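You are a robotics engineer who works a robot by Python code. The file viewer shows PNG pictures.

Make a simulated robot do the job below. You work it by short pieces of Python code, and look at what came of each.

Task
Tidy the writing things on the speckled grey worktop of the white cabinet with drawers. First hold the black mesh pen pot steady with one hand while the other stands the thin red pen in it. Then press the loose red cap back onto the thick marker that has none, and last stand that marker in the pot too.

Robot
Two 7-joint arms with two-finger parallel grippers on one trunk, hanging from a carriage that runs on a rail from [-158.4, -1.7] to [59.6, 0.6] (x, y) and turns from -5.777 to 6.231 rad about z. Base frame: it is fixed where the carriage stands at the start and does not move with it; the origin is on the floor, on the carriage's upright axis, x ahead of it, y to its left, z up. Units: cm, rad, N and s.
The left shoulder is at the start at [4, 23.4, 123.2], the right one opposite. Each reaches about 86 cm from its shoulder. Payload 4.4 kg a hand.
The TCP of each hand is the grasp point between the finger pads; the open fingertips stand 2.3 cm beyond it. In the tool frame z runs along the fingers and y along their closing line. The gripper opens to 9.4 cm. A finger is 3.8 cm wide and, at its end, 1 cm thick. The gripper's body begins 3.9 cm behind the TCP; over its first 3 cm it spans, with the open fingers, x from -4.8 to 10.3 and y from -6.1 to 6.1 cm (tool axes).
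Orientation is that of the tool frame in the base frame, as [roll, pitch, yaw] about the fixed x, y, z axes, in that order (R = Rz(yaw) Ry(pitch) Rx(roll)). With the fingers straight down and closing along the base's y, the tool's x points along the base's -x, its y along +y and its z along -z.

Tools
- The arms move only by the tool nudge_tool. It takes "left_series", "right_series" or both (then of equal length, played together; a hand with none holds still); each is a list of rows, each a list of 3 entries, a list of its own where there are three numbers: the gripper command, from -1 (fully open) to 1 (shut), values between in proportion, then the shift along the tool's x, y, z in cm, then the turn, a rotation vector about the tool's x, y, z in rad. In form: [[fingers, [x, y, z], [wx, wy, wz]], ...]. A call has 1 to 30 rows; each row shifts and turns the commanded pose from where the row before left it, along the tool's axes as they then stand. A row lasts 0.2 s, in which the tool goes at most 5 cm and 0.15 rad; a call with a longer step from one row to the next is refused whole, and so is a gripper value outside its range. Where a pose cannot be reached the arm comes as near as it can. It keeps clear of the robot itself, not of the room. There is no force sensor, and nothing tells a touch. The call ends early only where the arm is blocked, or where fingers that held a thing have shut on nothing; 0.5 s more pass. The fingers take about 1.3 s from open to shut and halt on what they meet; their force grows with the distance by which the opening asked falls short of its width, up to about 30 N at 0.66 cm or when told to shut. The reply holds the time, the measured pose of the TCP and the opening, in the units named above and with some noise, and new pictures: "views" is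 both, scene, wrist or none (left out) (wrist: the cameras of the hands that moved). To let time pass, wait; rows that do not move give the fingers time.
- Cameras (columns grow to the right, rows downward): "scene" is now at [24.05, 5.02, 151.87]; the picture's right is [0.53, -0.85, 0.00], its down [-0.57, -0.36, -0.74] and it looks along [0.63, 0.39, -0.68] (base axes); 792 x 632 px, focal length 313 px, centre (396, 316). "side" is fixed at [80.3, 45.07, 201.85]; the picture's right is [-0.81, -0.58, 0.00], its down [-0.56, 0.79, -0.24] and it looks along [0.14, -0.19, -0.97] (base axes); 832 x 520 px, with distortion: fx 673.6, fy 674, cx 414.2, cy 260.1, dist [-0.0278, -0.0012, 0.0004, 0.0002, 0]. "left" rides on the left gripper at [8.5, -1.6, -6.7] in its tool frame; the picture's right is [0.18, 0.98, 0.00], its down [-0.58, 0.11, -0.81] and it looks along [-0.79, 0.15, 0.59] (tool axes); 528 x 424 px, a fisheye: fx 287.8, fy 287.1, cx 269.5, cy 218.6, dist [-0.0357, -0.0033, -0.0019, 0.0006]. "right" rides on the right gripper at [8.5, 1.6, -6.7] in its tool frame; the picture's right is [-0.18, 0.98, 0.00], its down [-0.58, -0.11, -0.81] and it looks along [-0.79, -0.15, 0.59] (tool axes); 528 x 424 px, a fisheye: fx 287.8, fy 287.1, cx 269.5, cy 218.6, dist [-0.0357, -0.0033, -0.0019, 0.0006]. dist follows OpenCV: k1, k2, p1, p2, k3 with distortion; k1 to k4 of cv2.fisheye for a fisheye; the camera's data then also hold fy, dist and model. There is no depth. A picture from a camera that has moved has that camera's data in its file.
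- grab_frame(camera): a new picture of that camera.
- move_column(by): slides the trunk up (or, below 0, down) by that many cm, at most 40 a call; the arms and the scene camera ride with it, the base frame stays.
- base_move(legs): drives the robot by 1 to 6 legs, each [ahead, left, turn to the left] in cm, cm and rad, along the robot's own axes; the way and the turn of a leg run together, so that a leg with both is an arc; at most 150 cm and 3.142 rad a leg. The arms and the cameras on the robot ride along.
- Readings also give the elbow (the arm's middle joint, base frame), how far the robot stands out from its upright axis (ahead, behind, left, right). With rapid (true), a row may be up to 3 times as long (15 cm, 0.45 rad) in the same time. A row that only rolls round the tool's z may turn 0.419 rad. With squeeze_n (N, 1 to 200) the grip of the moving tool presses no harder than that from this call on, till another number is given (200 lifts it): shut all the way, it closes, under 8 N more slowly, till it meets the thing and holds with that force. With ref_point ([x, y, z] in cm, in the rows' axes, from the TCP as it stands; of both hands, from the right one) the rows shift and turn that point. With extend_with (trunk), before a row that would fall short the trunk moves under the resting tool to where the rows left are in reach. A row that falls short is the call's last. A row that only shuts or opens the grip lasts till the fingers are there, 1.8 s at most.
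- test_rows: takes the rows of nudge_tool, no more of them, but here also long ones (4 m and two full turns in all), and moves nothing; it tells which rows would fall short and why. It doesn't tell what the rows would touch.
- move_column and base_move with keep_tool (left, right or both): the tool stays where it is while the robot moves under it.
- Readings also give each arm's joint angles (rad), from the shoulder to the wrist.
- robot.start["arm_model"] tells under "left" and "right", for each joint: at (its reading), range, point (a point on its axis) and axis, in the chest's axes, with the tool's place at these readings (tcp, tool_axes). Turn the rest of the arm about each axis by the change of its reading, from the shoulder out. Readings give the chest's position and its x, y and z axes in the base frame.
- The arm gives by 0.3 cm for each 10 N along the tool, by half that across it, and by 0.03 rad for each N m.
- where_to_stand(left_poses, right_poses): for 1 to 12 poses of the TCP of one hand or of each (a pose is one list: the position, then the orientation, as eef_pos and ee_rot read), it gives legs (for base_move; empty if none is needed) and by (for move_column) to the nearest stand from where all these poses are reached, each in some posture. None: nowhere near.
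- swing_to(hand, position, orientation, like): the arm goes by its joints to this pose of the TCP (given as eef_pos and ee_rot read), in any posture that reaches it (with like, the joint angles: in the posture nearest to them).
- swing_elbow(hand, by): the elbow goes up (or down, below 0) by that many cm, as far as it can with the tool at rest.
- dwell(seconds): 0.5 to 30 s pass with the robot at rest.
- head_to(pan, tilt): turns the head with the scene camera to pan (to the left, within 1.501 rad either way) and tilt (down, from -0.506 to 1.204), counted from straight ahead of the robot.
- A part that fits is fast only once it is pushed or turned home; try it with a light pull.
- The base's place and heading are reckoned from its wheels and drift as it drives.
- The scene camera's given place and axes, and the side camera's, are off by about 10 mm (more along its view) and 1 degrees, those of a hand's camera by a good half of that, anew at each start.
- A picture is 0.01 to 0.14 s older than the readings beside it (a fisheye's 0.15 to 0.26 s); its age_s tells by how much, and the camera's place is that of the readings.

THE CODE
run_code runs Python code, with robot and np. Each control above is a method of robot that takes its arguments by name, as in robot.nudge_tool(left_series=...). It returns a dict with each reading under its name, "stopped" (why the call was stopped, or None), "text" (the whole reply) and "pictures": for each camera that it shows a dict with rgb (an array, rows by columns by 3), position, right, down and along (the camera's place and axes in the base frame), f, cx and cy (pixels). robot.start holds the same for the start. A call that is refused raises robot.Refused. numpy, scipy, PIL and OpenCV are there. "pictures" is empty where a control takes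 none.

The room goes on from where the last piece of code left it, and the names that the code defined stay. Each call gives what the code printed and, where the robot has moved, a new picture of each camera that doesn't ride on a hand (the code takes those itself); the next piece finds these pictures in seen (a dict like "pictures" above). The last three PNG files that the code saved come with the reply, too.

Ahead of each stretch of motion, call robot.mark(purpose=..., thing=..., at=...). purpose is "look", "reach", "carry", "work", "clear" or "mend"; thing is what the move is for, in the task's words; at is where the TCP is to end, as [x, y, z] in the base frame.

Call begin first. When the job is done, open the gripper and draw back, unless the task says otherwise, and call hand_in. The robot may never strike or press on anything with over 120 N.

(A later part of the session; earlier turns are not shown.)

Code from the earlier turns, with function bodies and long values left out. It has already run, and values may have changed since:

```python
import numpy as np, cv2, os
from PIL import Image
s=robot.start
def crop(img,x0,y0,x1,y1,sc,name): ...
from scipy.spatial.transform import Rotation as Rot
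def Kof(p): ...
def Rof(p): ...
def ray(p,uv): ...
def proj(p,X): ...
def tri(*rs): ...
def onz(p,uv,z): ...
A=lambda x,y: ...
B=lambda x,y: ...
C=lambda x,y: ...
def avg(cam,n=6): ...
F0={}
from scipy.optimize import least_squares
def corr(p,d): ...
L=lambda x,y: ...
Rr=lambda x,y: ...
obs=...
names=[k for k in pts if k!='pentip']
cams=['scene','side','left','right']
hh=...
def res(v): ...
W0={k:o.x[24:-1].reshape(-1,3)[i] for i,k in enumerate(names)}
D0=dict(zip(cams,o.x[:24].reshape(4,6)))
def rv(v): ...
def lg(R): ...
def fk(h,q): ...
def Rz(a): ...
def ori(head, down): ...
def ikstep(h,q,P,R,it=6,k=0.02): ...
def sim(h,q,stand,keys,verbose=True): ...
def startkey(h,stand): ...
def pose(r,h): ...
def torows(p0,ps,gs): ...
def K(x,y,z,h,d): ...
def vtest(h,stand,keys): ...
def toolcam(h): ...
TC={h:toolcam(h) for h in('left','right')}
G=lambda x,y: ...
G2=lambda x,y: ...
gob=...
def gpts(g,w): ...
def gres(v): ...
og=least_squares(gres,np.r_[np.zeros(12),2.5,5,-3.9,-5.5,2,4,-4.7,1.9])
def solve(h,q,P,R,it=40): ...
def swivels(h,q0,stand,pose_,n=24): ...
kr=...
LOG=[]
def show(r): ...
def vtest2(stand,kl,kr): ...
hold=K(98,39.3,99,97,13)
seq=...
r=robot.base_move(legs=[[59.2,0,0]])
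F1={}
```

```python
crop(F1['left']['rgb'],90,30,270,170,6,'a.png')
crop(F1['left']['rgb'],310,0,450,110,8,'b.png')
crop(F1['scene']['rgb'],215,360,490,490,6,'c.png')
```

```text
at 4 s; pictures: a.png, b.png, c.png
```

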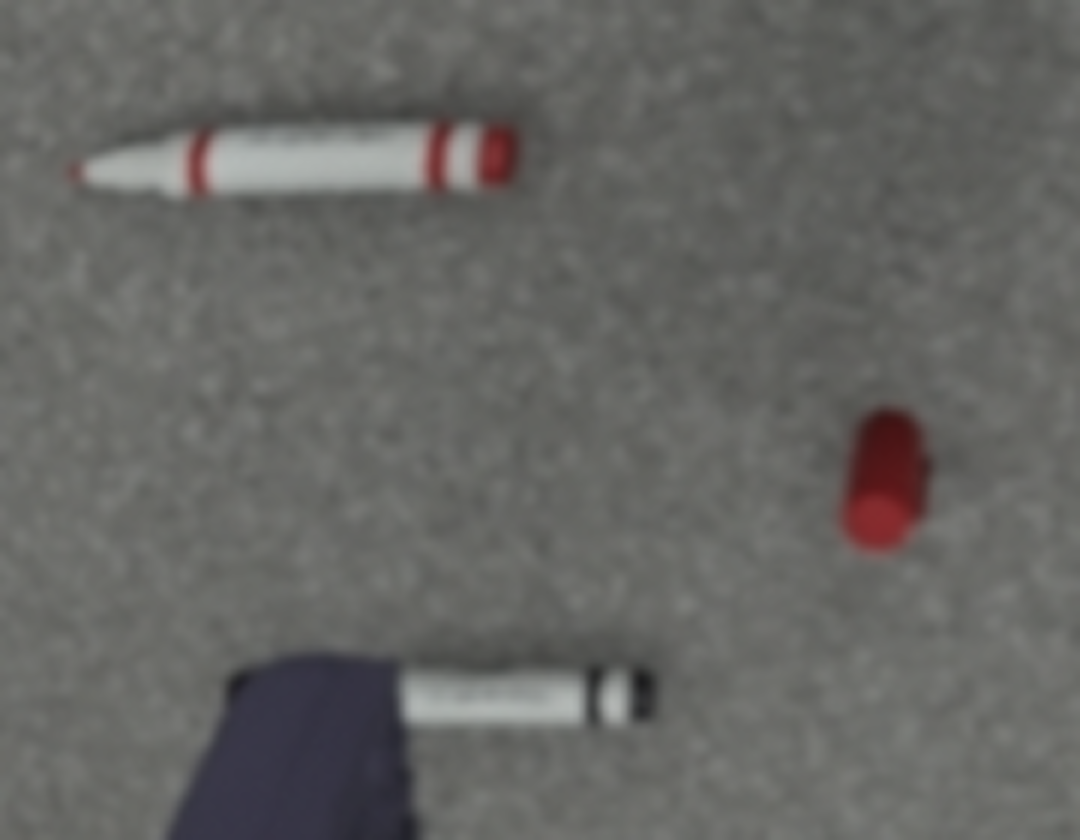

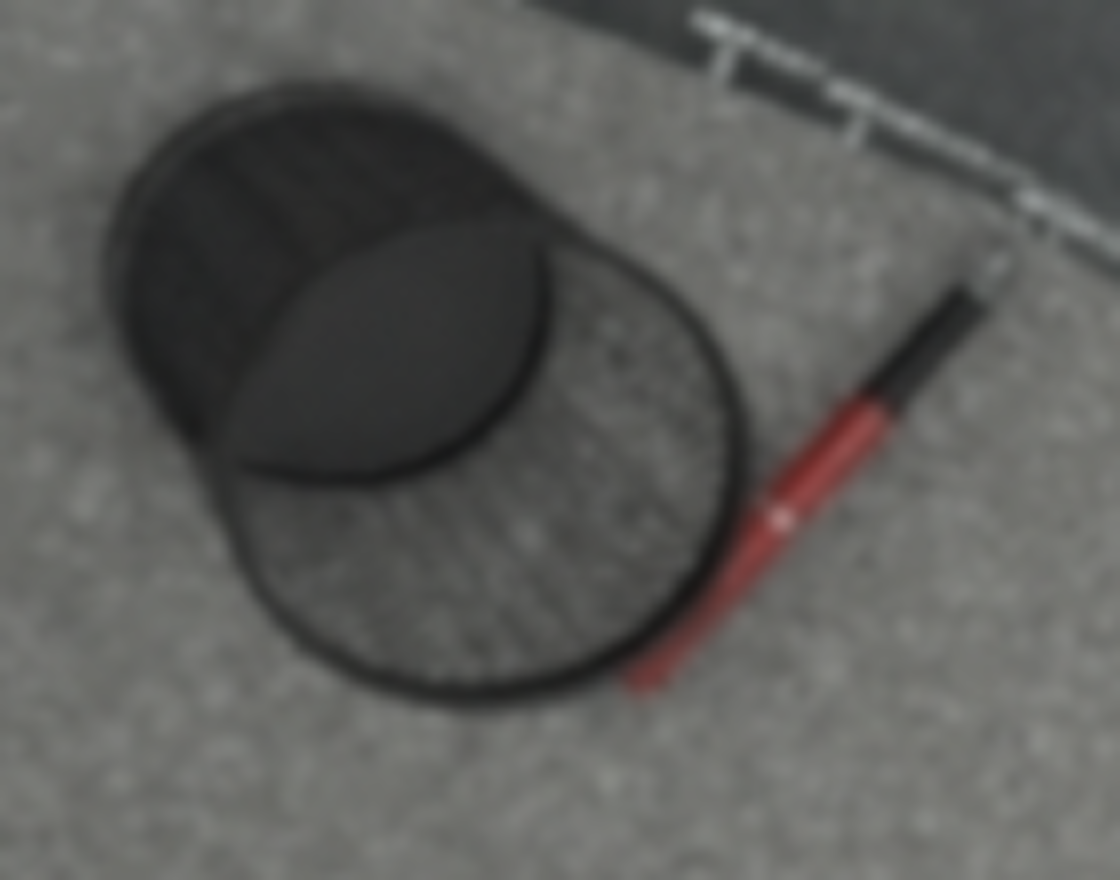

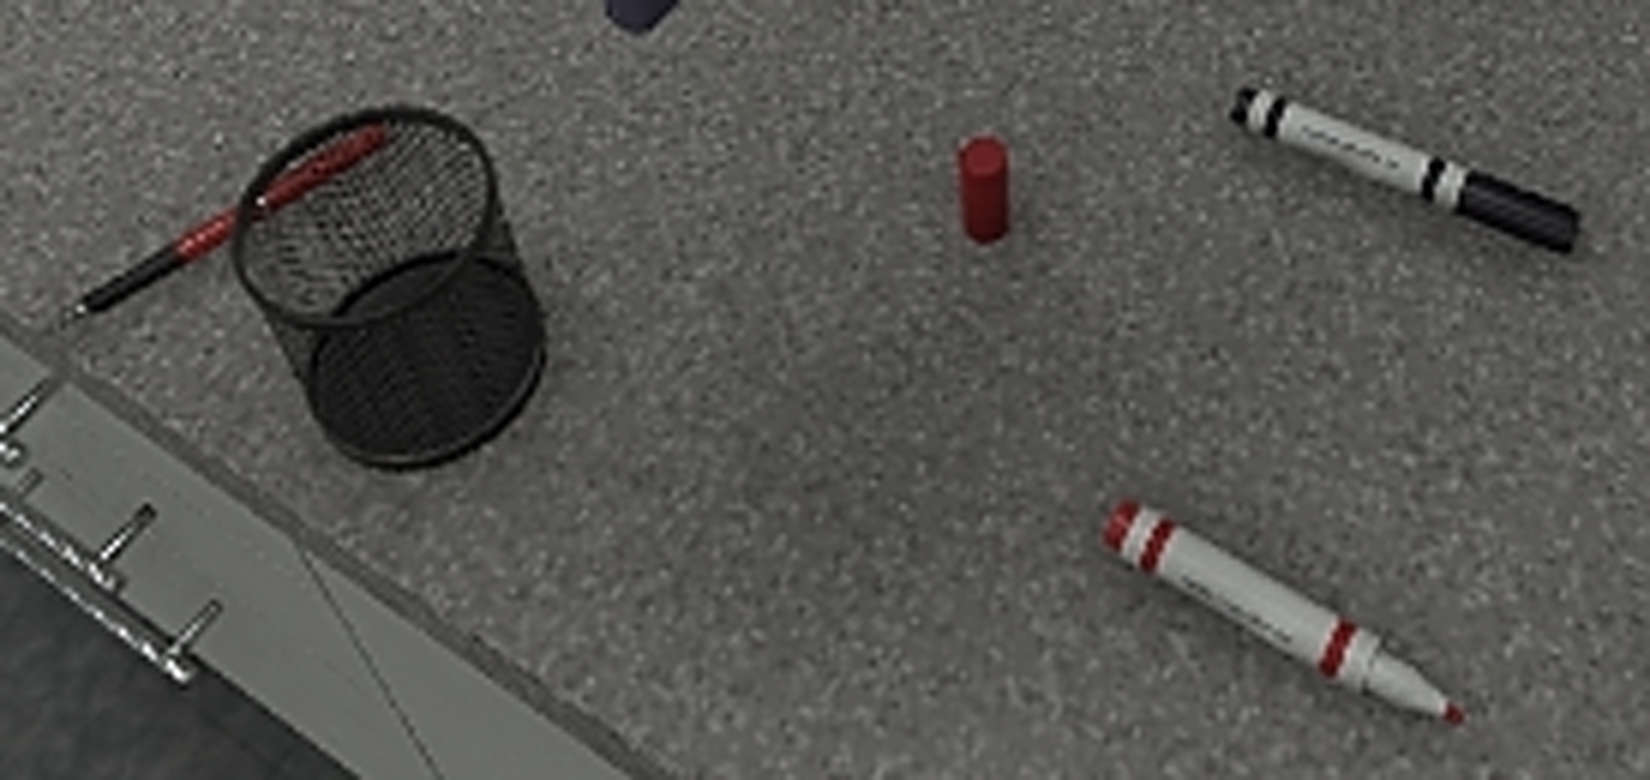

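```python
def Z(x0,y0,k): return lambda x,y:(x0+(x+.5)/k-.5,y0+(y+.5)/k-.5)
TC['left']['position']=np.array([8.54,-1.6,-6.74]);TC['right']['position']=np.array([8.54,1.6,-6.74])
for h,sg in(('left',1),('right',-1)):
    al=np.array([-.7933,.1491*sg,.5903]);al/=np.linalg.norm(al);ri=np.array([.1847*sg,.9828,0]);ri-=al*(al@ri);ri/=np.linalg.norm(ri)
    TC[h]['along']=al;TC[h]['right']=ri;TC[h]['down']=np.cross(al,ri)
FR={c+'0':(c,F0[c],0) for c in cams}; FR.update({c+'1':(c,F1[c],1) for c in('scene','left','right')})
OB=[(c+'0',k,uv) for c,k,uv in obs]
a=Z(90,30,6);b=Z(310,0,8);c_=Z(215,360,6);d_=Z(0,0,2)
OB+=[('left1',k,uv) for k,uv in {'mtip':a(66,175),'mband1':a(204,163),'mband2':a(442,157),'mend':a(507,157),'captop':a(877,521),'capbot':a(890,436),'bkend':a(655,696),'potbot':b(330,285),'potrim':b(478,458),'penend':b(634,693),'penmid':b(882,402),'pengrip':b(974,292)}.items()]
OB+=[('scene1',k,uv) for k,uv in {'mtip':c_(1464,720),'mband1':c_(1337,648),'mband2':c_(1157,545),'mend':c_(1110,519),'captop':c_(983,156),'capbot':c_(985,224),'bkend':c_(1232,103),'bkcap':c_(1575,233),'potbot':c_(427,361),'potrim':c_(365,216),'penend':c_(388,134),'penmid':c_(180,250),'pengrip':c_(85,306)}.items()]
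OB+=[('right1','bkcap',d_(838,82)),('right1','bkend',d_(987,87))]
def rays(p,uv):
    uv=np.array(uv,float).reshape(-1,1,2);K_=Kof(p)
    if p.get('model')=='fisheye': n=cv2.fisheye.undistortPoints(uv,K_,np.array(p['dist'],float))[:,0]
    elif 'dist' in p: n=cv2.undistortPoints(uv,K_,np.array(p['dist'],float))[:,0]
    else: n=(uv[:,0]-K_[:2,2])/K_[0,0]
    return np.c_[n,np.ones(len(n))]@Rof(p).T
def onzs(p,uv,z):
    d=rays(p,uv);return p['position']+d*((z-p['position'][2])/d[:,2])[:,None]
MT={}
SOL={'D':np.array([D0['scene'],D0['side'],og.x[:6],og.x[6:12]]),'g':og.x[12:],'odo':np.zeros(3),'zt':92.7,'X':np.array([W0[k] for k in names]),'fs':np.zeros(4),'e':{}}
def camof(f,S):
    c,p,ep=FR[f];q=corr(p,S['D'][cams.index(c)]+S['e'].get(f,np.zeros(6)))
    k=1+S['fs'][cams.index(c)];q['fy']=q.get('fy',q['f'])*k;q['f']=q['f']*k
    if ep==0 and c!='side':
        R=Rz(S['odo'][2]);q['position']=R@q['position']+[*S['odo'][:2],0]
        for k in('right','down','along'): q[k]=R@q[k]
    return q
def cal(c,p):
    q=corr(p,SOL['D'][cams.index(c)]);k=1+SOL['fs'][cams.index(c)];q['fy']=q.get('fy',q['f'])*k;q['f']=q['f']*k;return q
def ba(fsig=.004,gw=1):
    global SOL
    fl=[f for f in FR if FR[f][0]!='side']
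    def un(v): return {'D':v[:24].reshape(4,6),'g':v[24:32],'odo':v[32:35],'zt':v[35],'fs':v[36:40],'X':v[40:40+3*len(names)].reshape(-1,3),'e':dict(zip(fl,v[40+3*len(names):].reshape(-1,6)))}
    def res(v,rep=False):
        S=un(v);r=[];cp={f:camof(f,S) for f in FR}
        for f in FR:
            ob=[(k,uv) for ff,k,uv in OB if ff==f]
            if ob: r.append(((proj(cp[f],S['X'][[names.index(k) for k,_ in ob]])-[uv for _,uv in ob])/.7).ravel())
        for (f,f2),(u,u2) in MT.items():
            e=(onzs(cp[f],u,S['zt'])-onzs(cp[f2],u2,S['zt']))[:,:2];r.append((e/.05).ravel())
            if rep: print(f,f2,len(u),'med %.3f'%np.median(np.linalg.norm(e,axis=1)))
        for i,c in enumerate(cams):
            f=1 if i<2 else .6
            r+=[S['D'][i,:3]/(np.array([1,1,1.5])*f),S['D'][i,3:]/(0.013*f)]
        r.append([(S['X'][names.index(k),2]-S['zt']-h)/.12 for k,h in hh.items()])
        r+=[S['odo']/[.6,.3,.006],S['fs']/fsig]+[e/[.03,.03,.03,.0007,.0007,.0007] for e in S['e'].values()]
        X=gpts(S['g'],9.42)
        for i,h in enumerate(('left','right')):
            c=corr(TC[h],S['D'][2+i]);c['f']*=1+S['fs'][2+i];c['fy']*=1+S['fs'][2+i]
            ks=list(gob[h]);r.append(gw*((proj(c,[X[k] for k in ks])-[gob[h][k] for k in ks])/np.array([.6 if k[0]=='s' else 1.5 for k in ks])[:,None]).ravel())
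        r.append([(S['g'][7]-1.9)/.1,(S['g'][2]+3.9)/.2])
        return np.concatenate(r)
    v0=np.r_[SOL['D'].ravel(),SOL['g'],SOL['odo'],SOL['zt'],SOL['fs'],SOL['X'].ravel(),np.ravel([SOL['e'].get(f,np.zeros(6)) for f in fl])]
    o=least_squares(res,v0,loss='soft_l1',f_scale=1.5,x_scale='jac',max_nfev=30);SOL=un(o.x);res(o.x,True)
    sg=np.sqrt(np.diag(np.linalg.inv(o.jac.T@o.jac)))
    print('cost',o.cost,'zt',SOL['zt'],'+-',sg[35],'odo',SOL['odo'],'fs',SOL['fs']);print(SOL['D'])
    global W;W=dict(zip(names,SOL['X']));print({k:v.round(2).tolist() for k,v in W.items()},sg[40:43])
ba()
RES=.1;XR=(90,150);YR=(-30,75)
def rect(p,z):
    xs=np.arange(*XR,RES);ys=np.arange(*YR,RES);g=np.stack(np.meshgrid(xs,ys,indexing='ij'),-1).reshape(-1,2);X=np.c_[g,np.full(len(g),z)]
    uv=proj(p,X).astype(np.float32);v=X-p['position'];uv[(v@p['along'])/np.linalg.norm(v,axis=1)<.52]=-9;uv=uv.reshape(len(xs),len(ys),2)
    return cv2.remap(p['rgb'],uv[...,0],uv[...,1],cv2.INTER_CUBIC)
def match(f,f2,sr=12,hw=20,st=30,thr=.45,sg=1.2):
    p,p2=camof(f,SOL),camof(f2,SOL);z=SOL['zt'];ims=[];oks=[]
    for q in(p,p2):
        I=rect(q,z).astype(np.float32);g=I.mean(2);B_=cv2.GaussianBlur(I,(0,0),2)
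        ok=(B_.mean(2)>62)&(B_.max(2)-B_.min(2)<22)
        ims.append(cv2.GaussianBlur(g,(0,0),sg)-cv2.GaussianBlur(g,(0,0),4));oks.append(ok)
    a=[];b=[]
    for i in range(hw+sr,ims[0].shape[0]-hw-sr,st):
        for j in range(hw+sr,ims[0].shape[1]-hw-sr,st):
            sl=np.s_[i-hw:i+hw+1,j-hw:j+hw+1]
            if not(oks[0][sl].all() and oks[1][sl].all()):continue
            m=cv2.matchTemplate(ims[1][i-hw-sr:i+hw+sr+1,j-hw-sr:j+hw+sr+1],ims[0][sl],cv2.TM_CCOEFF_NORMED);u,v=np.unravel_index(m.argmax(),m.shape)
            if m.max()<thr or min(u,v)==0 or max(u,v)==2*sr:continue
            m2=m.copy();m2[max(u-4,0):u+5,max(v-4,0):v+5]=-1
            if m2.max()>.7*m.max():continue
            du=.5*(m[u-1,v]-m[u+1,v])/(m[u-1,v]+m[u+1,v]-2*m[u,v]);dv=.5*(m[u,v-1]-m[u,v+1])/(m[u,v-1]+m[u,v+1]-2*m[u,v])
            a.append([XR[0]+i*RES,YR[0]+j*RES,z]);b.append([XR[0]+(i+u-sr+du)*RES,YR[0]+(j+v-sr+dv)*RES,z])
    print(f,f2,len(a),np.median(np.array(b)-a,0) if a else '')
    if len(a)>3: MT[(f,f2)]=(proj(p,a),proj(p2,b))
for f,f2 in[('left1','side0'),('right1','side0'),('scene1','side0'),('left1','scene1'),('right1','scene1')]: match(f,f2)
ba()
```

```text
cost 25.62984605073654 zt 91.07754091125723 +- 0.23012079979208425 odo [0.066 0.025 0.001] fs [-0.003 -0.001 -0.001  0.002]
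[[ 0.403  0.373 -1.938 -0.006  0.02   0.002]
 [ 0.332 -0.134 -0.493  0.004 -0.001  0.006]
 [-0.332 -0.969  0.728 -0.004  0.01   0.003]
 [ 0.063 -0.229  0.895 -0.    -0.008  0.001]]
{'mtip': [107.0, 4.84, 91.92], 'mband1': [106.92, 9.01, 91.98], 'mband2': [106.86, 15.44, 91.97], 'mend': [106.81, 17.16, 91.97], 'captop': [114.68, 27.31, 95.24], 'capbot': [114.56, 27.27, 91.07], 'bkend': [123.8, 21.41, 92.04], 'bkcap': [125.1, 7.72, 92.0], 'potrim': [99.64, 41.02, 100.18], 'potbot': [99.56, 41.03, 91.3], 'penend': [105.69, 49.43, 91.57], 'penmid': [97.87, 51.84, 91.62], 'pengrip': [94.7, 52.83, 91.57]} [0.188 0.134 0.246]
left1 side0 198 [-0.074  0.074  0.   ]
right1 side0 64 [-0.009  0.249  0.   ]
scene1 side0 252 [0.003 0.172 0.   ]
left1 scene1 188 [-0.031 -0.083  0.   ]
right1 scene1 66 [-0.035 -0.     0.   ]
left1 side0 198 med 0.013
right1 side0 64 med 0.012
scene1 side0 252 med 0.010
left1 scene1 188 med 0.015
right1 scene1 66 med 0.013
cost 111.41699894250608 zt 91.00565342625683 +- 0.10001875662934168 odo [0.365 0.144 0.001] fs [-0.006  0.007  0.    -0.003]
[[-0.008  0.525 -1.526 -0.007  0.025  0.001]
 [ 0.199  1.153 -0.562  0.015  0.001  0.011]
 [-0.334 -0.925  0.727  0.     0.007  0.003]
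 [ 0.119 -0.167  0.954  0.005 -0.014  0.   ]]
{'mtip': [106.84, 4.8, 91.89], 'mband1': [106.76, 8.96, 91.96], 'mband2': [106.71, 15.37, 91.93], 'mend': [106.66, 17.08, 91.93], 'captop': [114.49, 27.17, 95.22], 'capbot': [114.41, 27.12, 91.02], 'bkend': [123.57, 21.28, 92.02], 'bkcap': [124.88, 7.61, 91.96], 'potrim': [99.57, 40.91, 100.07], 'potbot': [99.5, 40.87, 91.24], 'penend': [105.62, 49.19, 91.51], 'penmid': [97.85, 51.61, 91.55], 'pengrip': [94.7, 52.61, 91.5]} [0.108 0.082 0.14 ]
at 4 s; pictures: none, as the robot has not moved
```

```python
def tcp_from_cam(h,p):
    R=Rof(p)@Rof(TC[h]).T;u,_,vt=np.linalg.svd(R);R=u@vt;return p['position']-R@TC[h]['position'],R
def now(h):
    return tcp_from_cam(h,robot.grab_frame(camera=h)['pictures'][h])
CUR={h:tcp_from_cam(h,F1[h]) for h in('left','right')};print(CUR)
ST=(59.24,-.0055,123.2)
def chest(pz): 
    c=np.array([ST[0],.62,ST[2]]);Rb=Rz(ST[1]);return Rb.T@(pz[0]-c),Rb.T@pz[1]
def wfk(h,q):
    p,R,J,pt=fk(h,q);c=np.array([ST[0],.62,ST[2]]);Rb=Rz(ST[1]);return Rb@p+c,Rb@R,pt@Rb.T+c
q0=np.array(s['left_joint angles'])
for nm,pz,qi in[('penpre',K(103.5,50,106,163,90),[1.7,.8,-1.7,1.5,1.7,-1.4,0]),('ins',K(99,41,104,150,155),[1.3,1.2,-1.3,2,1.7,-.5,0]),('cap',K(114.4,27.1,95,265,90),[1.5,.2,-1.75,1.2,1.57,-1.36,2.2])]:
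    print(nm)
    for q,e in swivels('left',qi,ST,pz,13)[::3]:
        dev=''
        if nm=='penpre':
            tr=np.array([wfk('left',q0+(q-q0)*t)[0] for t in np.linspace(0,1,5)]);dev=tr[1:4].round(0).tolist()
        print('  ',q.round(2),e.round(0),dev)
```

```text
{'left': (array([ 99.328,  29.413, 125.177]), array([[-1.   ,  0.007, -0.   ],
       [ 0.007,  1.   ,  0.001],
       [ 0.   ,  0.001, -1.   ]])), 'right': (array([120.071, -11.977, 122.77 ]), array([[-1.   ,  0.007, -0.001],
       [ 0.007,  1.   ,  0.   ],
       [ 0.001,  0.   , -1.   ]]))}
penpre
   [ 2.63  1.04 -3.06  1.83  1.96 -1.01  0.02] [ 76.  56. 138.] [[95.0, 48.0, 121.0], [97.0, 47.0, 107.0], [102.0, 40.0, 101.0]]
   [ 2.53  1.23 -2.8   1.83  1.78 -1.22  0.09] [ 74.  59. 133.] [[95.0, 49.0, 123.0], [95.0, 51.0, 111.0], [101.0, 45.0, 104.0]]
   [ 2.31  1.34 -2.47  1.83  1.68 -1.37  0.11] [ 73.  60. 129.] [[95.0, 49.0, 124.0], [94.0, 54.0, 113.0], [99.0, 50.0, 105.0]]
   [ 2.04  1.39 -2.14  1.83  1.62 -1.45  0.12] [ 73.  60. 126.] [[96.0, 48.0, 125.0], [94.0, 55.0, 115.0], [98.0, 52.0, 107.0]]
   [ 1.75  1.41 -1.8   1.83  1.58 -1.51  0.12] [ 73.  60. 124.] [[96.0, 47.0, 125.0], [94.0, 54.0, 117.0], [98.0, 53.0, 109.0]]
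   [ 1.45  1.41 -1.47  1.83  1.55 -1.56  0.12] [ 72.  60. 122.] [[97.0, 45.0, 125.0], [95.0, 54.0, 118.0], [98.0, 54.0, 110.0]]
   [ 1.16  1.4  -1.13  1.83  1.51 -1.62  0.12] [ 72.  60. 121.] [[98.0, 44.0, 125.0], [96.0, 53.0, 119.0], [98.0, 54.0, 111.0]]
   [ 0.88  1.36 -0.8   1.83  1.47 -1.69  0.11] [ 73.  60. 119.] [[99.0, 43.0, 125.0], [97.0, 52.0, 120.0], [99.0, 54.0, 112.0]]
   [ 0.63  1.28 -0.46  1.83  1.39 -1.81  0.1 ] [ 73.  59. 115.] [[99.0, 42.0, 125.0], [98.0, 51.0, 120.0], [99.0, 53.0, 113.0]]
ins
   [ 2.54  2.15 -2.59  2.26  1.41 -0.65 -0.31] [ 55.  56. 106.] 
   [ 2.25  1.95 -2.49  2.26  1.42 -0.4  -0.23] [ 56.  59. 114.] 
   [ 1.93  1.84 -2.28  2.26  1.39 -0.23 -0.14] [ 57.  61. 119.] 
   [ 1.62  1.79 -2.03  2.26  1.3  -0.13 -0.01] [ 58.  61. 122.] 
   [ 1.38  1.77 -1.83  2.26  1.09 -0.07  0.22] [ 59.  61. 123.] 
   [ 1.25  1.77 -1.72  2.26  0.81 -0.05  0.51] [ 59.  61. 124.] 
   [ 1.17  1.77 -1.66  2.26  0.5  -0.04  0.83] [ 60.  61. 125.] 
   [ 1.12  1.77 -1.61  2.26  0.19 -0.03  1.14] [ 60.  61. 125.] 
   [ 1.07  1.77 -1.57  2.26 -0.13 -0.03  1.46] [ 60.  61. 125.] 
cap
   [ 2.06  0.33 -2.87  1.64  2.36 -0.58  2.01] [ 96.  35. 137.] 
   [ 2.    0.48 -2.68  1.64  2.07 -0.72  2.19] [ 95.  40. 135.] 
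   [ 1.88  0.63 -2.43  1.64  1.84 -0.91  2.3 ] [ 94.  44. 131.] 
   [ 1.71  0.74 -2.13  1.64  1.65 -1.1   2.34] [ 93.  47. 126.] 
   [ 1.51  0.8  -1.82  1.64  1.5  -1.28  2.34] [ 92.  49. 121.] 
   [ 1.29  0.82 -1.49  1.64  1.37 -1.45  2.32] [ 90.  49. 116.] 
   [ 1.07  0.78 -1.17  1.64  1.23 -1.62  2.27] [ 89.  48. 111.] 
   [ 0.88  0.69 -0.87  1.64  1.06 -1.8   2.19] [ 88.  46. 105.] 
   [ 0.73  0.56 -0.59  1.64  0.86 -1.96  2.07] [ 87.  42. 101.]
at 4 s; pictures: none, as the robot has not moved
```

```python
def eul(R): return [float(v) for v in Rot.from_matrix(R).as_euler('xyz')]
pd=W['pengrip']-W['penend'];pd[2]=0;pd/=np.linalg.norm(pd);ph=np.degrees(np.arctan2(pd[1],pd[0]))
pg=W['penend']+2.0*pd;print(pg,ph)
robot.mark(purpose='reach',thing='thin red pen',at=[float(pg[0]),float(pg[1]),93.5])
CMD={'left':(np.array([pg[0]+.2,pg[1]+.7,106]),ori(ph,90)),'right':CUR['right']}
r=robot.swing_to(hand='left',position=CMD['left'][0].tolist(),orientation=eul(CMD['left'][1]),like=[1.6,1.41,-1.63,1.83,1.56,-1.53,.12]);show(r)
F2={c:avg(c,4)[0] for c in('left',)}
print(tcp_from_cam('left',F2['left']),CMD['left'])
crop(F2['left']['rgb'],0,0,528,424,2,'a.png')
```

```text
[103.713  49.789  91.506] 162.59817890580462
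stopped: None
t: 8.2
left_eef_pos: [103.91, 50.42, 106.05]
left_ee_rot: [-3.139, 0.001, 2.837]
left_width: 9.44
left_joint angles: [1.511, 1.408, -1.534, 1.805, 1.559, -1.55, 0.101]
left_elbow: [72.69, 60.63, 122.56]
right_eef_pos: [120.01, -12.13, 122.74]
right_ee_rot: [-3.14, 0.0, 3.136]
right_width: 9.4
right_joint angles: [1.6, 0.353, -1.138, 1.274, -1.681, 2.002, -2.238]
right_elbow: [98.95, -33.4, 125.88]
trunk travel left (down, up): [-36.9, 40.1]
robot x, y, heading: [59.07, 0.65, -0.006]
stands out: [66.3, 9.4, 66.4, 42.0]
chest position: [59.3, 0.58, 123.28]
chest axes: [[1.0, -0.0073, 0.0], [0.0073, 1.0, -0.0002], [0.0, 0.0002, 1.0]]
head pan, tilt: [0.557, 0.742]
(array([103.986,  50.357, 106.048]), array([[-0.954,  0.301,  0.002],
       [ 0.301,  0.954, -0.004],
       [-0.003, -0.003, -1.   ]])) (array([103.913,  50.489, 106.   ]), array([[-0.954,  0.299, -0.   ],
       [ 0.299,  0.954,  0.   ],
       [ 0.   ,  0.   , -1.   ]]))
at 8 s; pictures: scene, side, a.png
```

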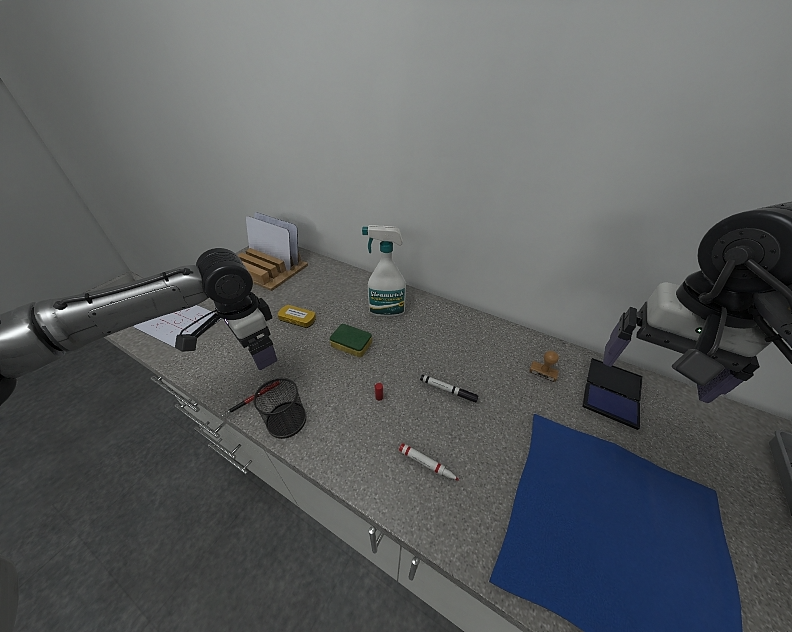

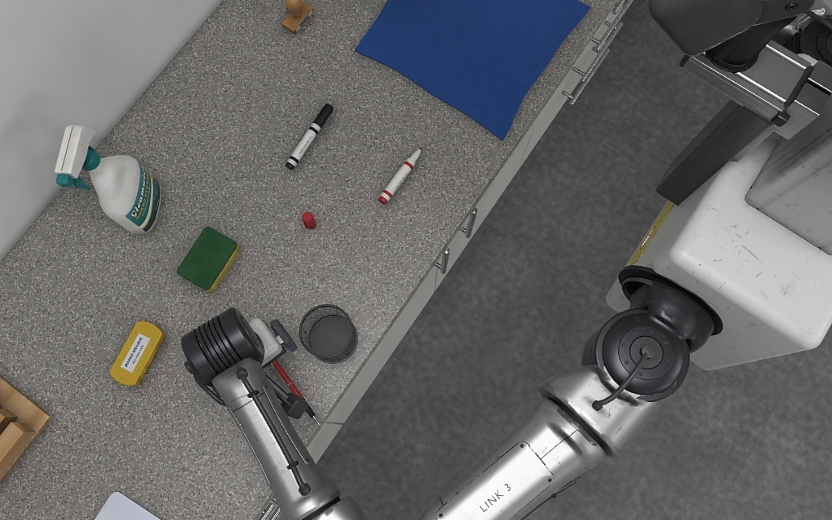

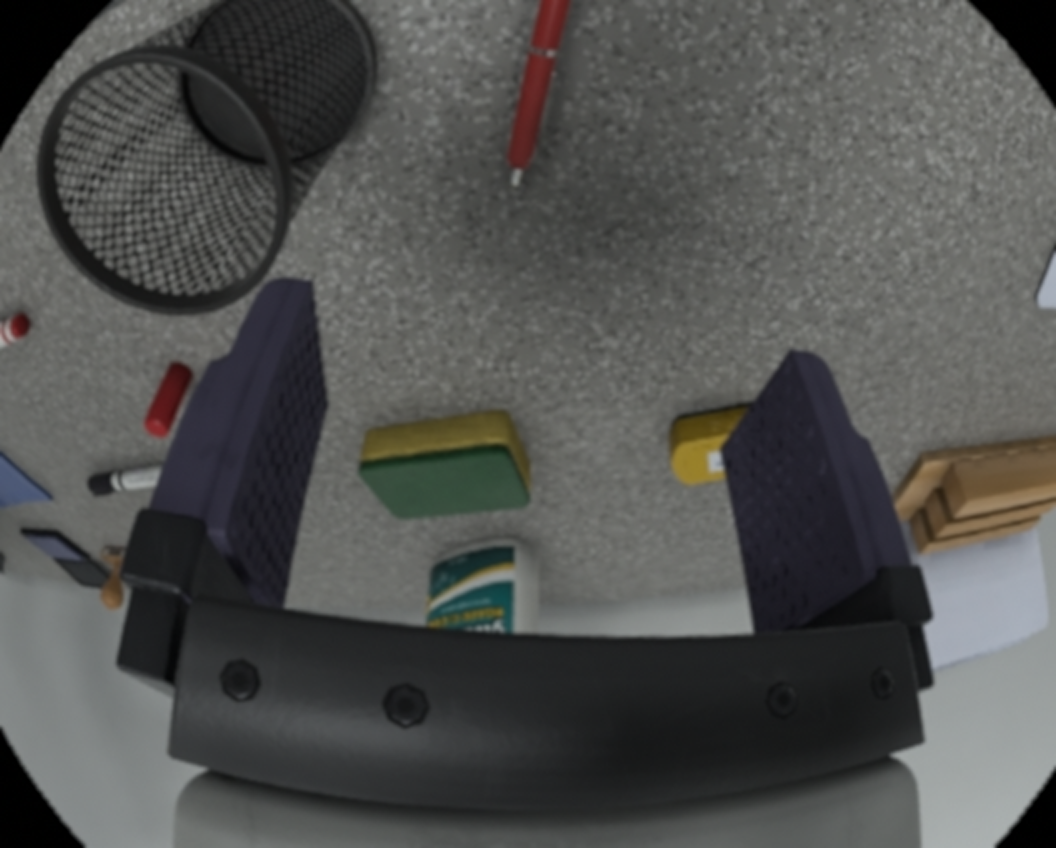

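```python
for i in range(2): print(now('right')[0],now('left')[0],robot.grab_frame(camera='scene')['pictures']['scene']['position'])
FR['left2']=('left',F2['left'],1)
match('left2','side0');match('left2','left1');ba()
def circ(c,r,z,n=60):
    a=np.linspace(0,2*np.pi,n);return np.c_[c[0]+r*np.cos(a),c[1]+r*np.sin(a),np.full(n,z)]
def over(p,curves,name,box=None,k=2,gam=.75):
    x0,y0,x1,y1=box or (0,0,p['rgb'].shape[1],p['rgb'].shape[0])
    im=cv2.resize(p['rgb'][y0:y1,x0:x1],None,fx=k,fy=k,interpolation=cv2.INTER_CUBIC);im=(255*(im/255.)**gam).astype(np.uint8)
    for c in curves:
        for u in (proj(p,c)-[x0,y0]+.5)*k-.5:
            if np.abs(u).max()<5000: cv2.circle(im,(int(round(u[0])),int(round(u[1]))),1,(0,255,0),-1)
    Image.fromarray(im).save(name)
pc=(W['potrim']+W['potbot'])/2
over(camof('left2',SOL),[circ(pc,4.1,W['potrim'][2]),circ(pc,4.1,SOL['zt']),np.linspace(W['penend'],W['pengrip'],12),np.linspace(W['capbot'],W['captop'],4)],'a.png',(0,0,330,240),4)
hold=K(99.65,39.6,97.2,97,13)
seq=[(K(103.9,50.4,104,163,90),K(100.5,32,100,97,16)),(K(103.7,49.8,93.5,163,90),hold),(K(103.7,50.5,108,163,90),hold),(K(99.5,41,114,150,155),hold),(K(99.5,41,103,150,155),hold),
(K(96,43,112,150,145),K(100.5,31,101,97,20)),(K(103,38,113,200,95),K(104,20,106,10,65)),(K(114.4,27.1,104,255,90),K(106.7,12,103,-90,90)),(K(114.4,27.1,95,255,90),K(106.7,12,93.5,-90,90)),(K(113,28,110,255,90),K(106.7,12,103,-90,90)),(K(108,26,118,275,90),K(107,25,102,20,0)),(K(108,26,110,275,90),K(107,25,102,20,0))]
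def tst(seq):
    return robot.test_rows(left_series=torows(CMD['left'],[a for a,b in seq],-1),right_series=torows(CMD['right'],[b for a,b in seq],-1))['text']
print(tst(seq))
```

```text
[120.068 -12.009 122.747] [103.986  50.357 106.048] [ 83.3    5.49 151.98]
[120.068 -12.009 122.747] [103.986  50.357 106.048] [ 83.3    5.49 151.98]
left2 side0 94 [0.427 0.069 0.   ]
left2 left1 108 [0.436 0.041 0.   ]
left1 side0 198 med 0.013
right1 side0 64 med 0.010
scene1 side0 252 med 0.010
left1 scene1 188 med 0.016
right1 scene1 66 med 0.011
left2 side0 94 med 0.013
left2 left1 108 med 0.022
cost 187.049799566869 zt 90.87903930316646 +- 0.062274107692126386 odo [ 0.163 -0.019  0.   ] fs [-0.006  0.012  0.001 -0.001]
[[ 0.089  0.631 -1.555 -0.006  0.022 -0.001]
 [ 0.323  1.167 -1.216  0.014  0.     0.008]
 [-0.374 -0.928  0.73  -0.     0.012  0.002]
 [ 0.092 -0.163  0.929  0.006 -0.01  -0.001]]
{'mtip': [106.82, 4.81, 91.74], 'mband1': [106.73, 8.98, 91.83], 'mband2': [106.65, 15.4, 91.8], 'mend': [106.6, 17.1, 91.8], 'captop': [114.4, 27.24, 95.11], 'capbot': [114.32, 27.19, 90.9], 'bkend': [123.51, 21.37, 91.89], 'bkcap': [124.85, 7.7, 91.82], 'potrim': [99.43, 40.94, 99.99], 'potbot': [99.35, 40.91, 91.11], 'penend': [105.46, 49.26, 91.39], 'penmid': [97.67, 51.65, 91.45], 'pengrip': [94.51, 52.65, 91.39]} [0.102 0.082 0.12 ]
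every row is in reach
at 8 s; pictures: scene, side, a.png
```

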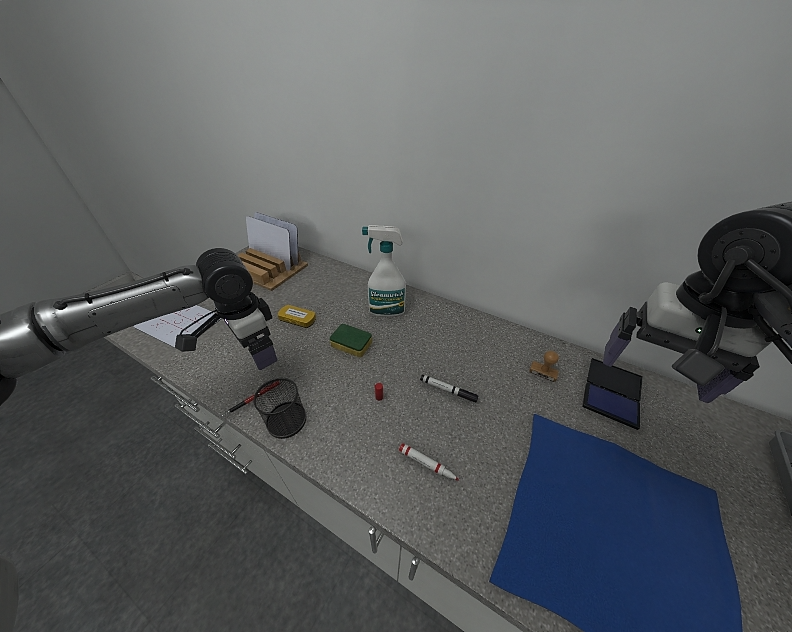

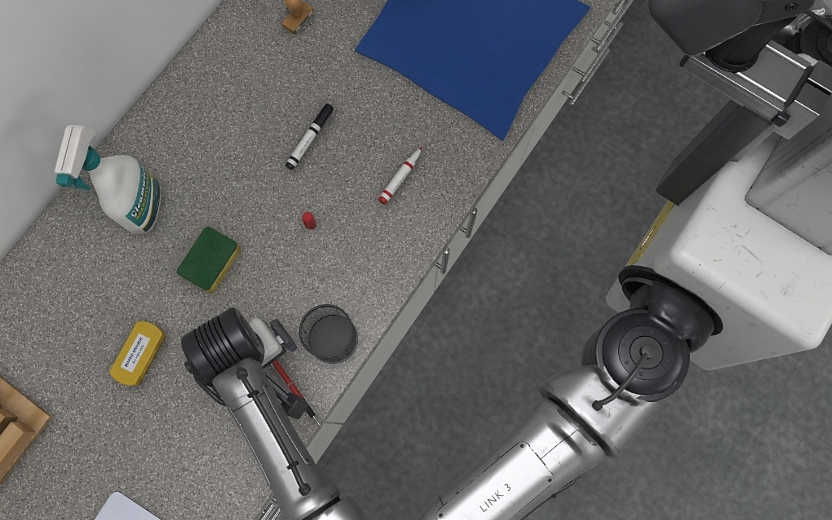

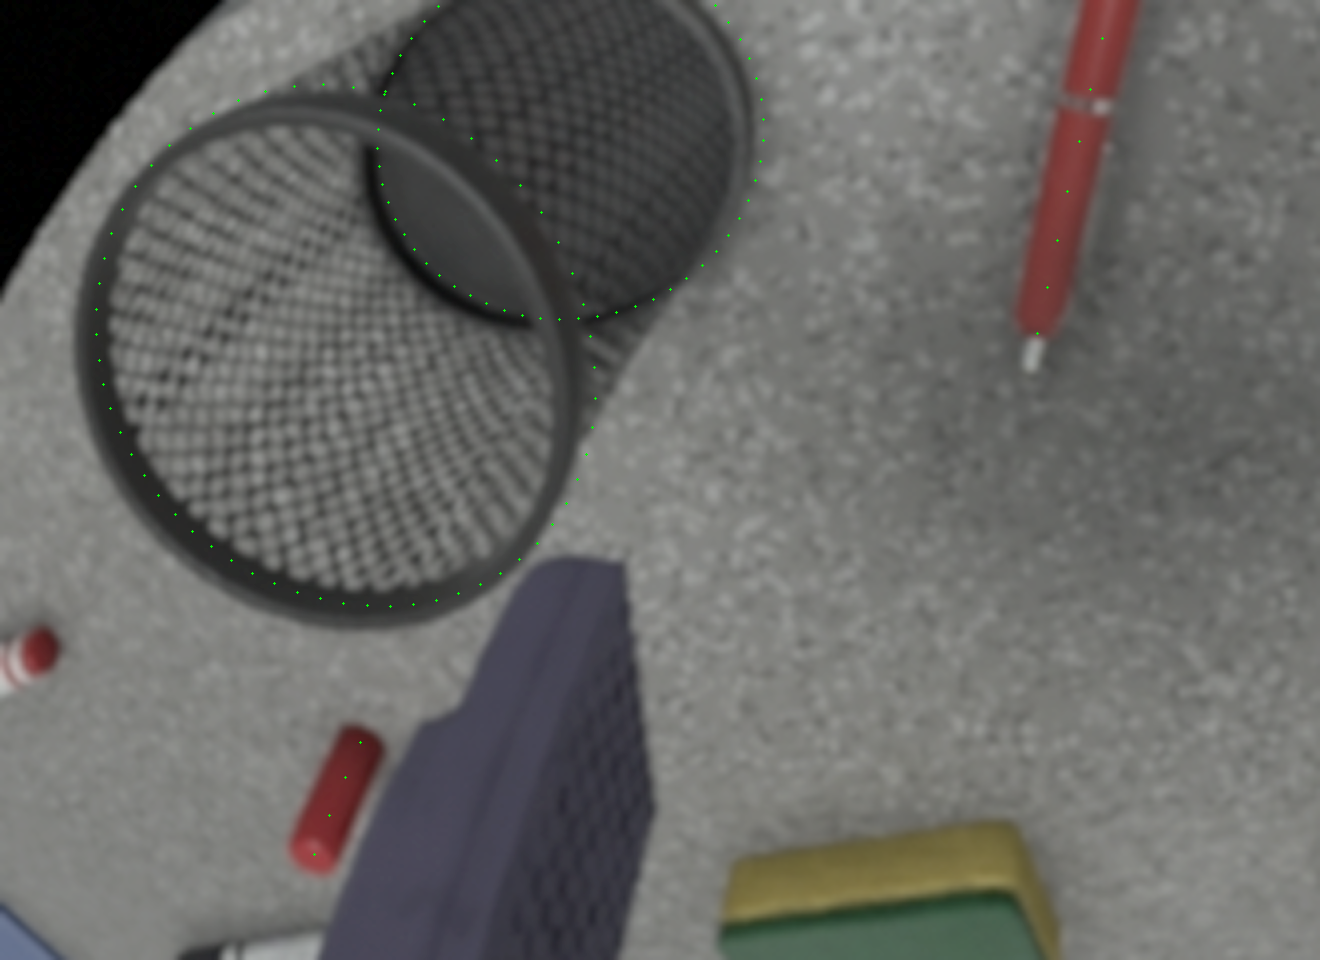

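```python
from scipy.interpolate import PchipInterpolator
def gw(w): return float(np.clip(1-2*w/9.4,-1,1))
GR={'left':-1.,'right':-1.}
def curve(p0,keys,ts=None):
    ks=[p0]+list(keys);P=np.array([k[0] for k in ks],float);Q=np.array([Rot.from_matrix(k[1]).as_quat() for k in ks])
    for i in range(1,len(Q)):
        if Q[i]@Q[i-1]<0:Q[i]*=-1
    if ts is None:
        d=[max(np.linalg.norm(b[0]-a[0])/4,np.linalg.norm(lg(a[1].T@b[1]))/.14,1e-3) for a,b in zip(ks[:-1],ks[1:])];ts=np.cumsum(d)/np.sum(d)
    ts=np.r_[0,ts];fp=PchipInterpolator(ts,P);fq=PchipInterpolator(ts,Q)
    return lambda t:(fp(t),Rot.from_quat(fq(t)).as_matrix())
def ease(n):
    v=np.minimum(1,np.minimum(np.arange(1,n+1),np.arange(n,0,-1))/2.5);return np.cumsum(v)/v.sum()
def plan(left=None,right=None,gl=None,gr=None,v=3.5,w=.145,tl=None,tr=None,nmin=1,start=None):
    st=start or CMD;cs={h:curve(st[h],k,t) for h,k,t in(('left',left,tl),('right',right,tr)) if k}
    for n in range(nmin,61):
        out={};ok=True;pp={}
        for h,c in cs.items():
            g={'left':gl,'right':gr}[h];g=GR[h] if g is None else g;T=ease(n)
            pp[h]=[c(t) for t in T];rows=torows(st[h],pp[h],[g(t) for t in T] if callable(g) else g);out[h+'_series']=rows
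            ok&=max(np.linalg.norm(x[1]) for x in rows)<=v and max(np.linalg.norm(x[2]) for x in rows)<=w
        if ok: return out,pp
def go(pl,test=True,**kw):
    out,pp=pl;n=len(list(out.values())[0]);assert n<=30,n
    if test:
        t=robot.test_rows(**out)['text'];assert 'every row' in t,t
    r=robot.nudge_tool(**out,**kw);LOG.append(r);print(n,'rows; stopped:',r['stopped'],'t',r['t'])
    for h in pp: CMD[h]=pp[h][-1];GR[h]=out[h+'_series'][-1][0]
    rep(r);return r
def rep(r):
    for h in('left','right'):
        P,R=pose(r,h);print(h,P,'dP',P-CMD[h][0],'dR',lg(R@CMD[h][1].T),'w',r[h+'_width'],'q',r[h+'_joint angles'],'elb',r[h+'_elbow'])
    print('chest',r['chest position'],{k:v for k,v in r.items() if k not in s})
zt=SOL['zt'];pc=np.array([99.4,40.9])
CMD['right']=(np.array([120.02,-12.1,122.76]),pose(LOG[-1],'right')[1])
hd=97;u=np.array([np.cos(np.radians(hd)),np.sin(np.radians(hd))])
hold=K(*(pc-1.2*u),zt+5.8,hd,13);pre=K(*(pc-8.5*u),zt+7.5,hd,14)
robot.mark(purpose='reach',thing='black mesh pen pot',at=hold[0].tolist())
pl=plan(left=[K(103.7,50.3,104.5,ph,90)],right=[K(103.5,19,105,108,30),pre],gl=gw(2.6))
print(np.array([p[0] for p in pl[1]['right']]))
r=go(pl)
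F3={c:avg(c,4)[0] for c in('left','right')}
crop(F3['left']['rgb'],0,0,528,424,2,'a.png');crop(F3['right']['rgb'],0,0,528,424,2,'b.png')
```

```text
[[119.415 -11.416 122.306]
 [118.231 -10.009 121.392]
 [116.801  -8.183 120.234]
 [115.424  -6.284 119.062]
 [114.102  -4.317 117.876]
 [112.832  -2.285 116.677]
 [111.616  -0.192 115.464]
 [110.451   1.957 114.24 ]
 [109.339   4.159 113.004]
 [108.278   6.41  111.757]
 [107.269   8.706 110.501]
 [106.31   11.044 109.235]
 [105.401  13.419 107.96 ]
 [104.542  15.827 106.677]
 [103.733  18.265 105.387]
 [102.976  20.763 104.085]
 [102.281  23.404 102.755]
 [101.646  26.161 101.403]
 [101.065  28.999 100.034]
 [100.638  31.304  98.932]
 [100.436  32.463  98.379]]
21 rows; stopped: None t 12.8
left [103.75  50.3  104.4 ] dP [ 0.05  0.   -0.1 ] dR [-0.003 -0.    -0.001] w 2.63 q [1.484, 1.412, -1.543, 1.817, 1.545, -1.515, 0.108] elb [72.6, 60.34, 122.88]
right [100.43  32.5   98.53] dP [-0.006  0.037  0.151] dR [-0.001 -0.002 -0.003] w 9.4 q [0.965, -0.145, -1.417, 1.299, -1.4, 0.429, -0.846] elb [93.46, -14.43, 102.91]
chest [59.27, 0.73, 123.18] {"left joints allow a turn about the tool's z of": [2.967, -2.793], "right joints allow a turn about the tool's z of": [5.76, -2.094]}
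at 13 s; pictures: scene, side, a.png, b.png
```

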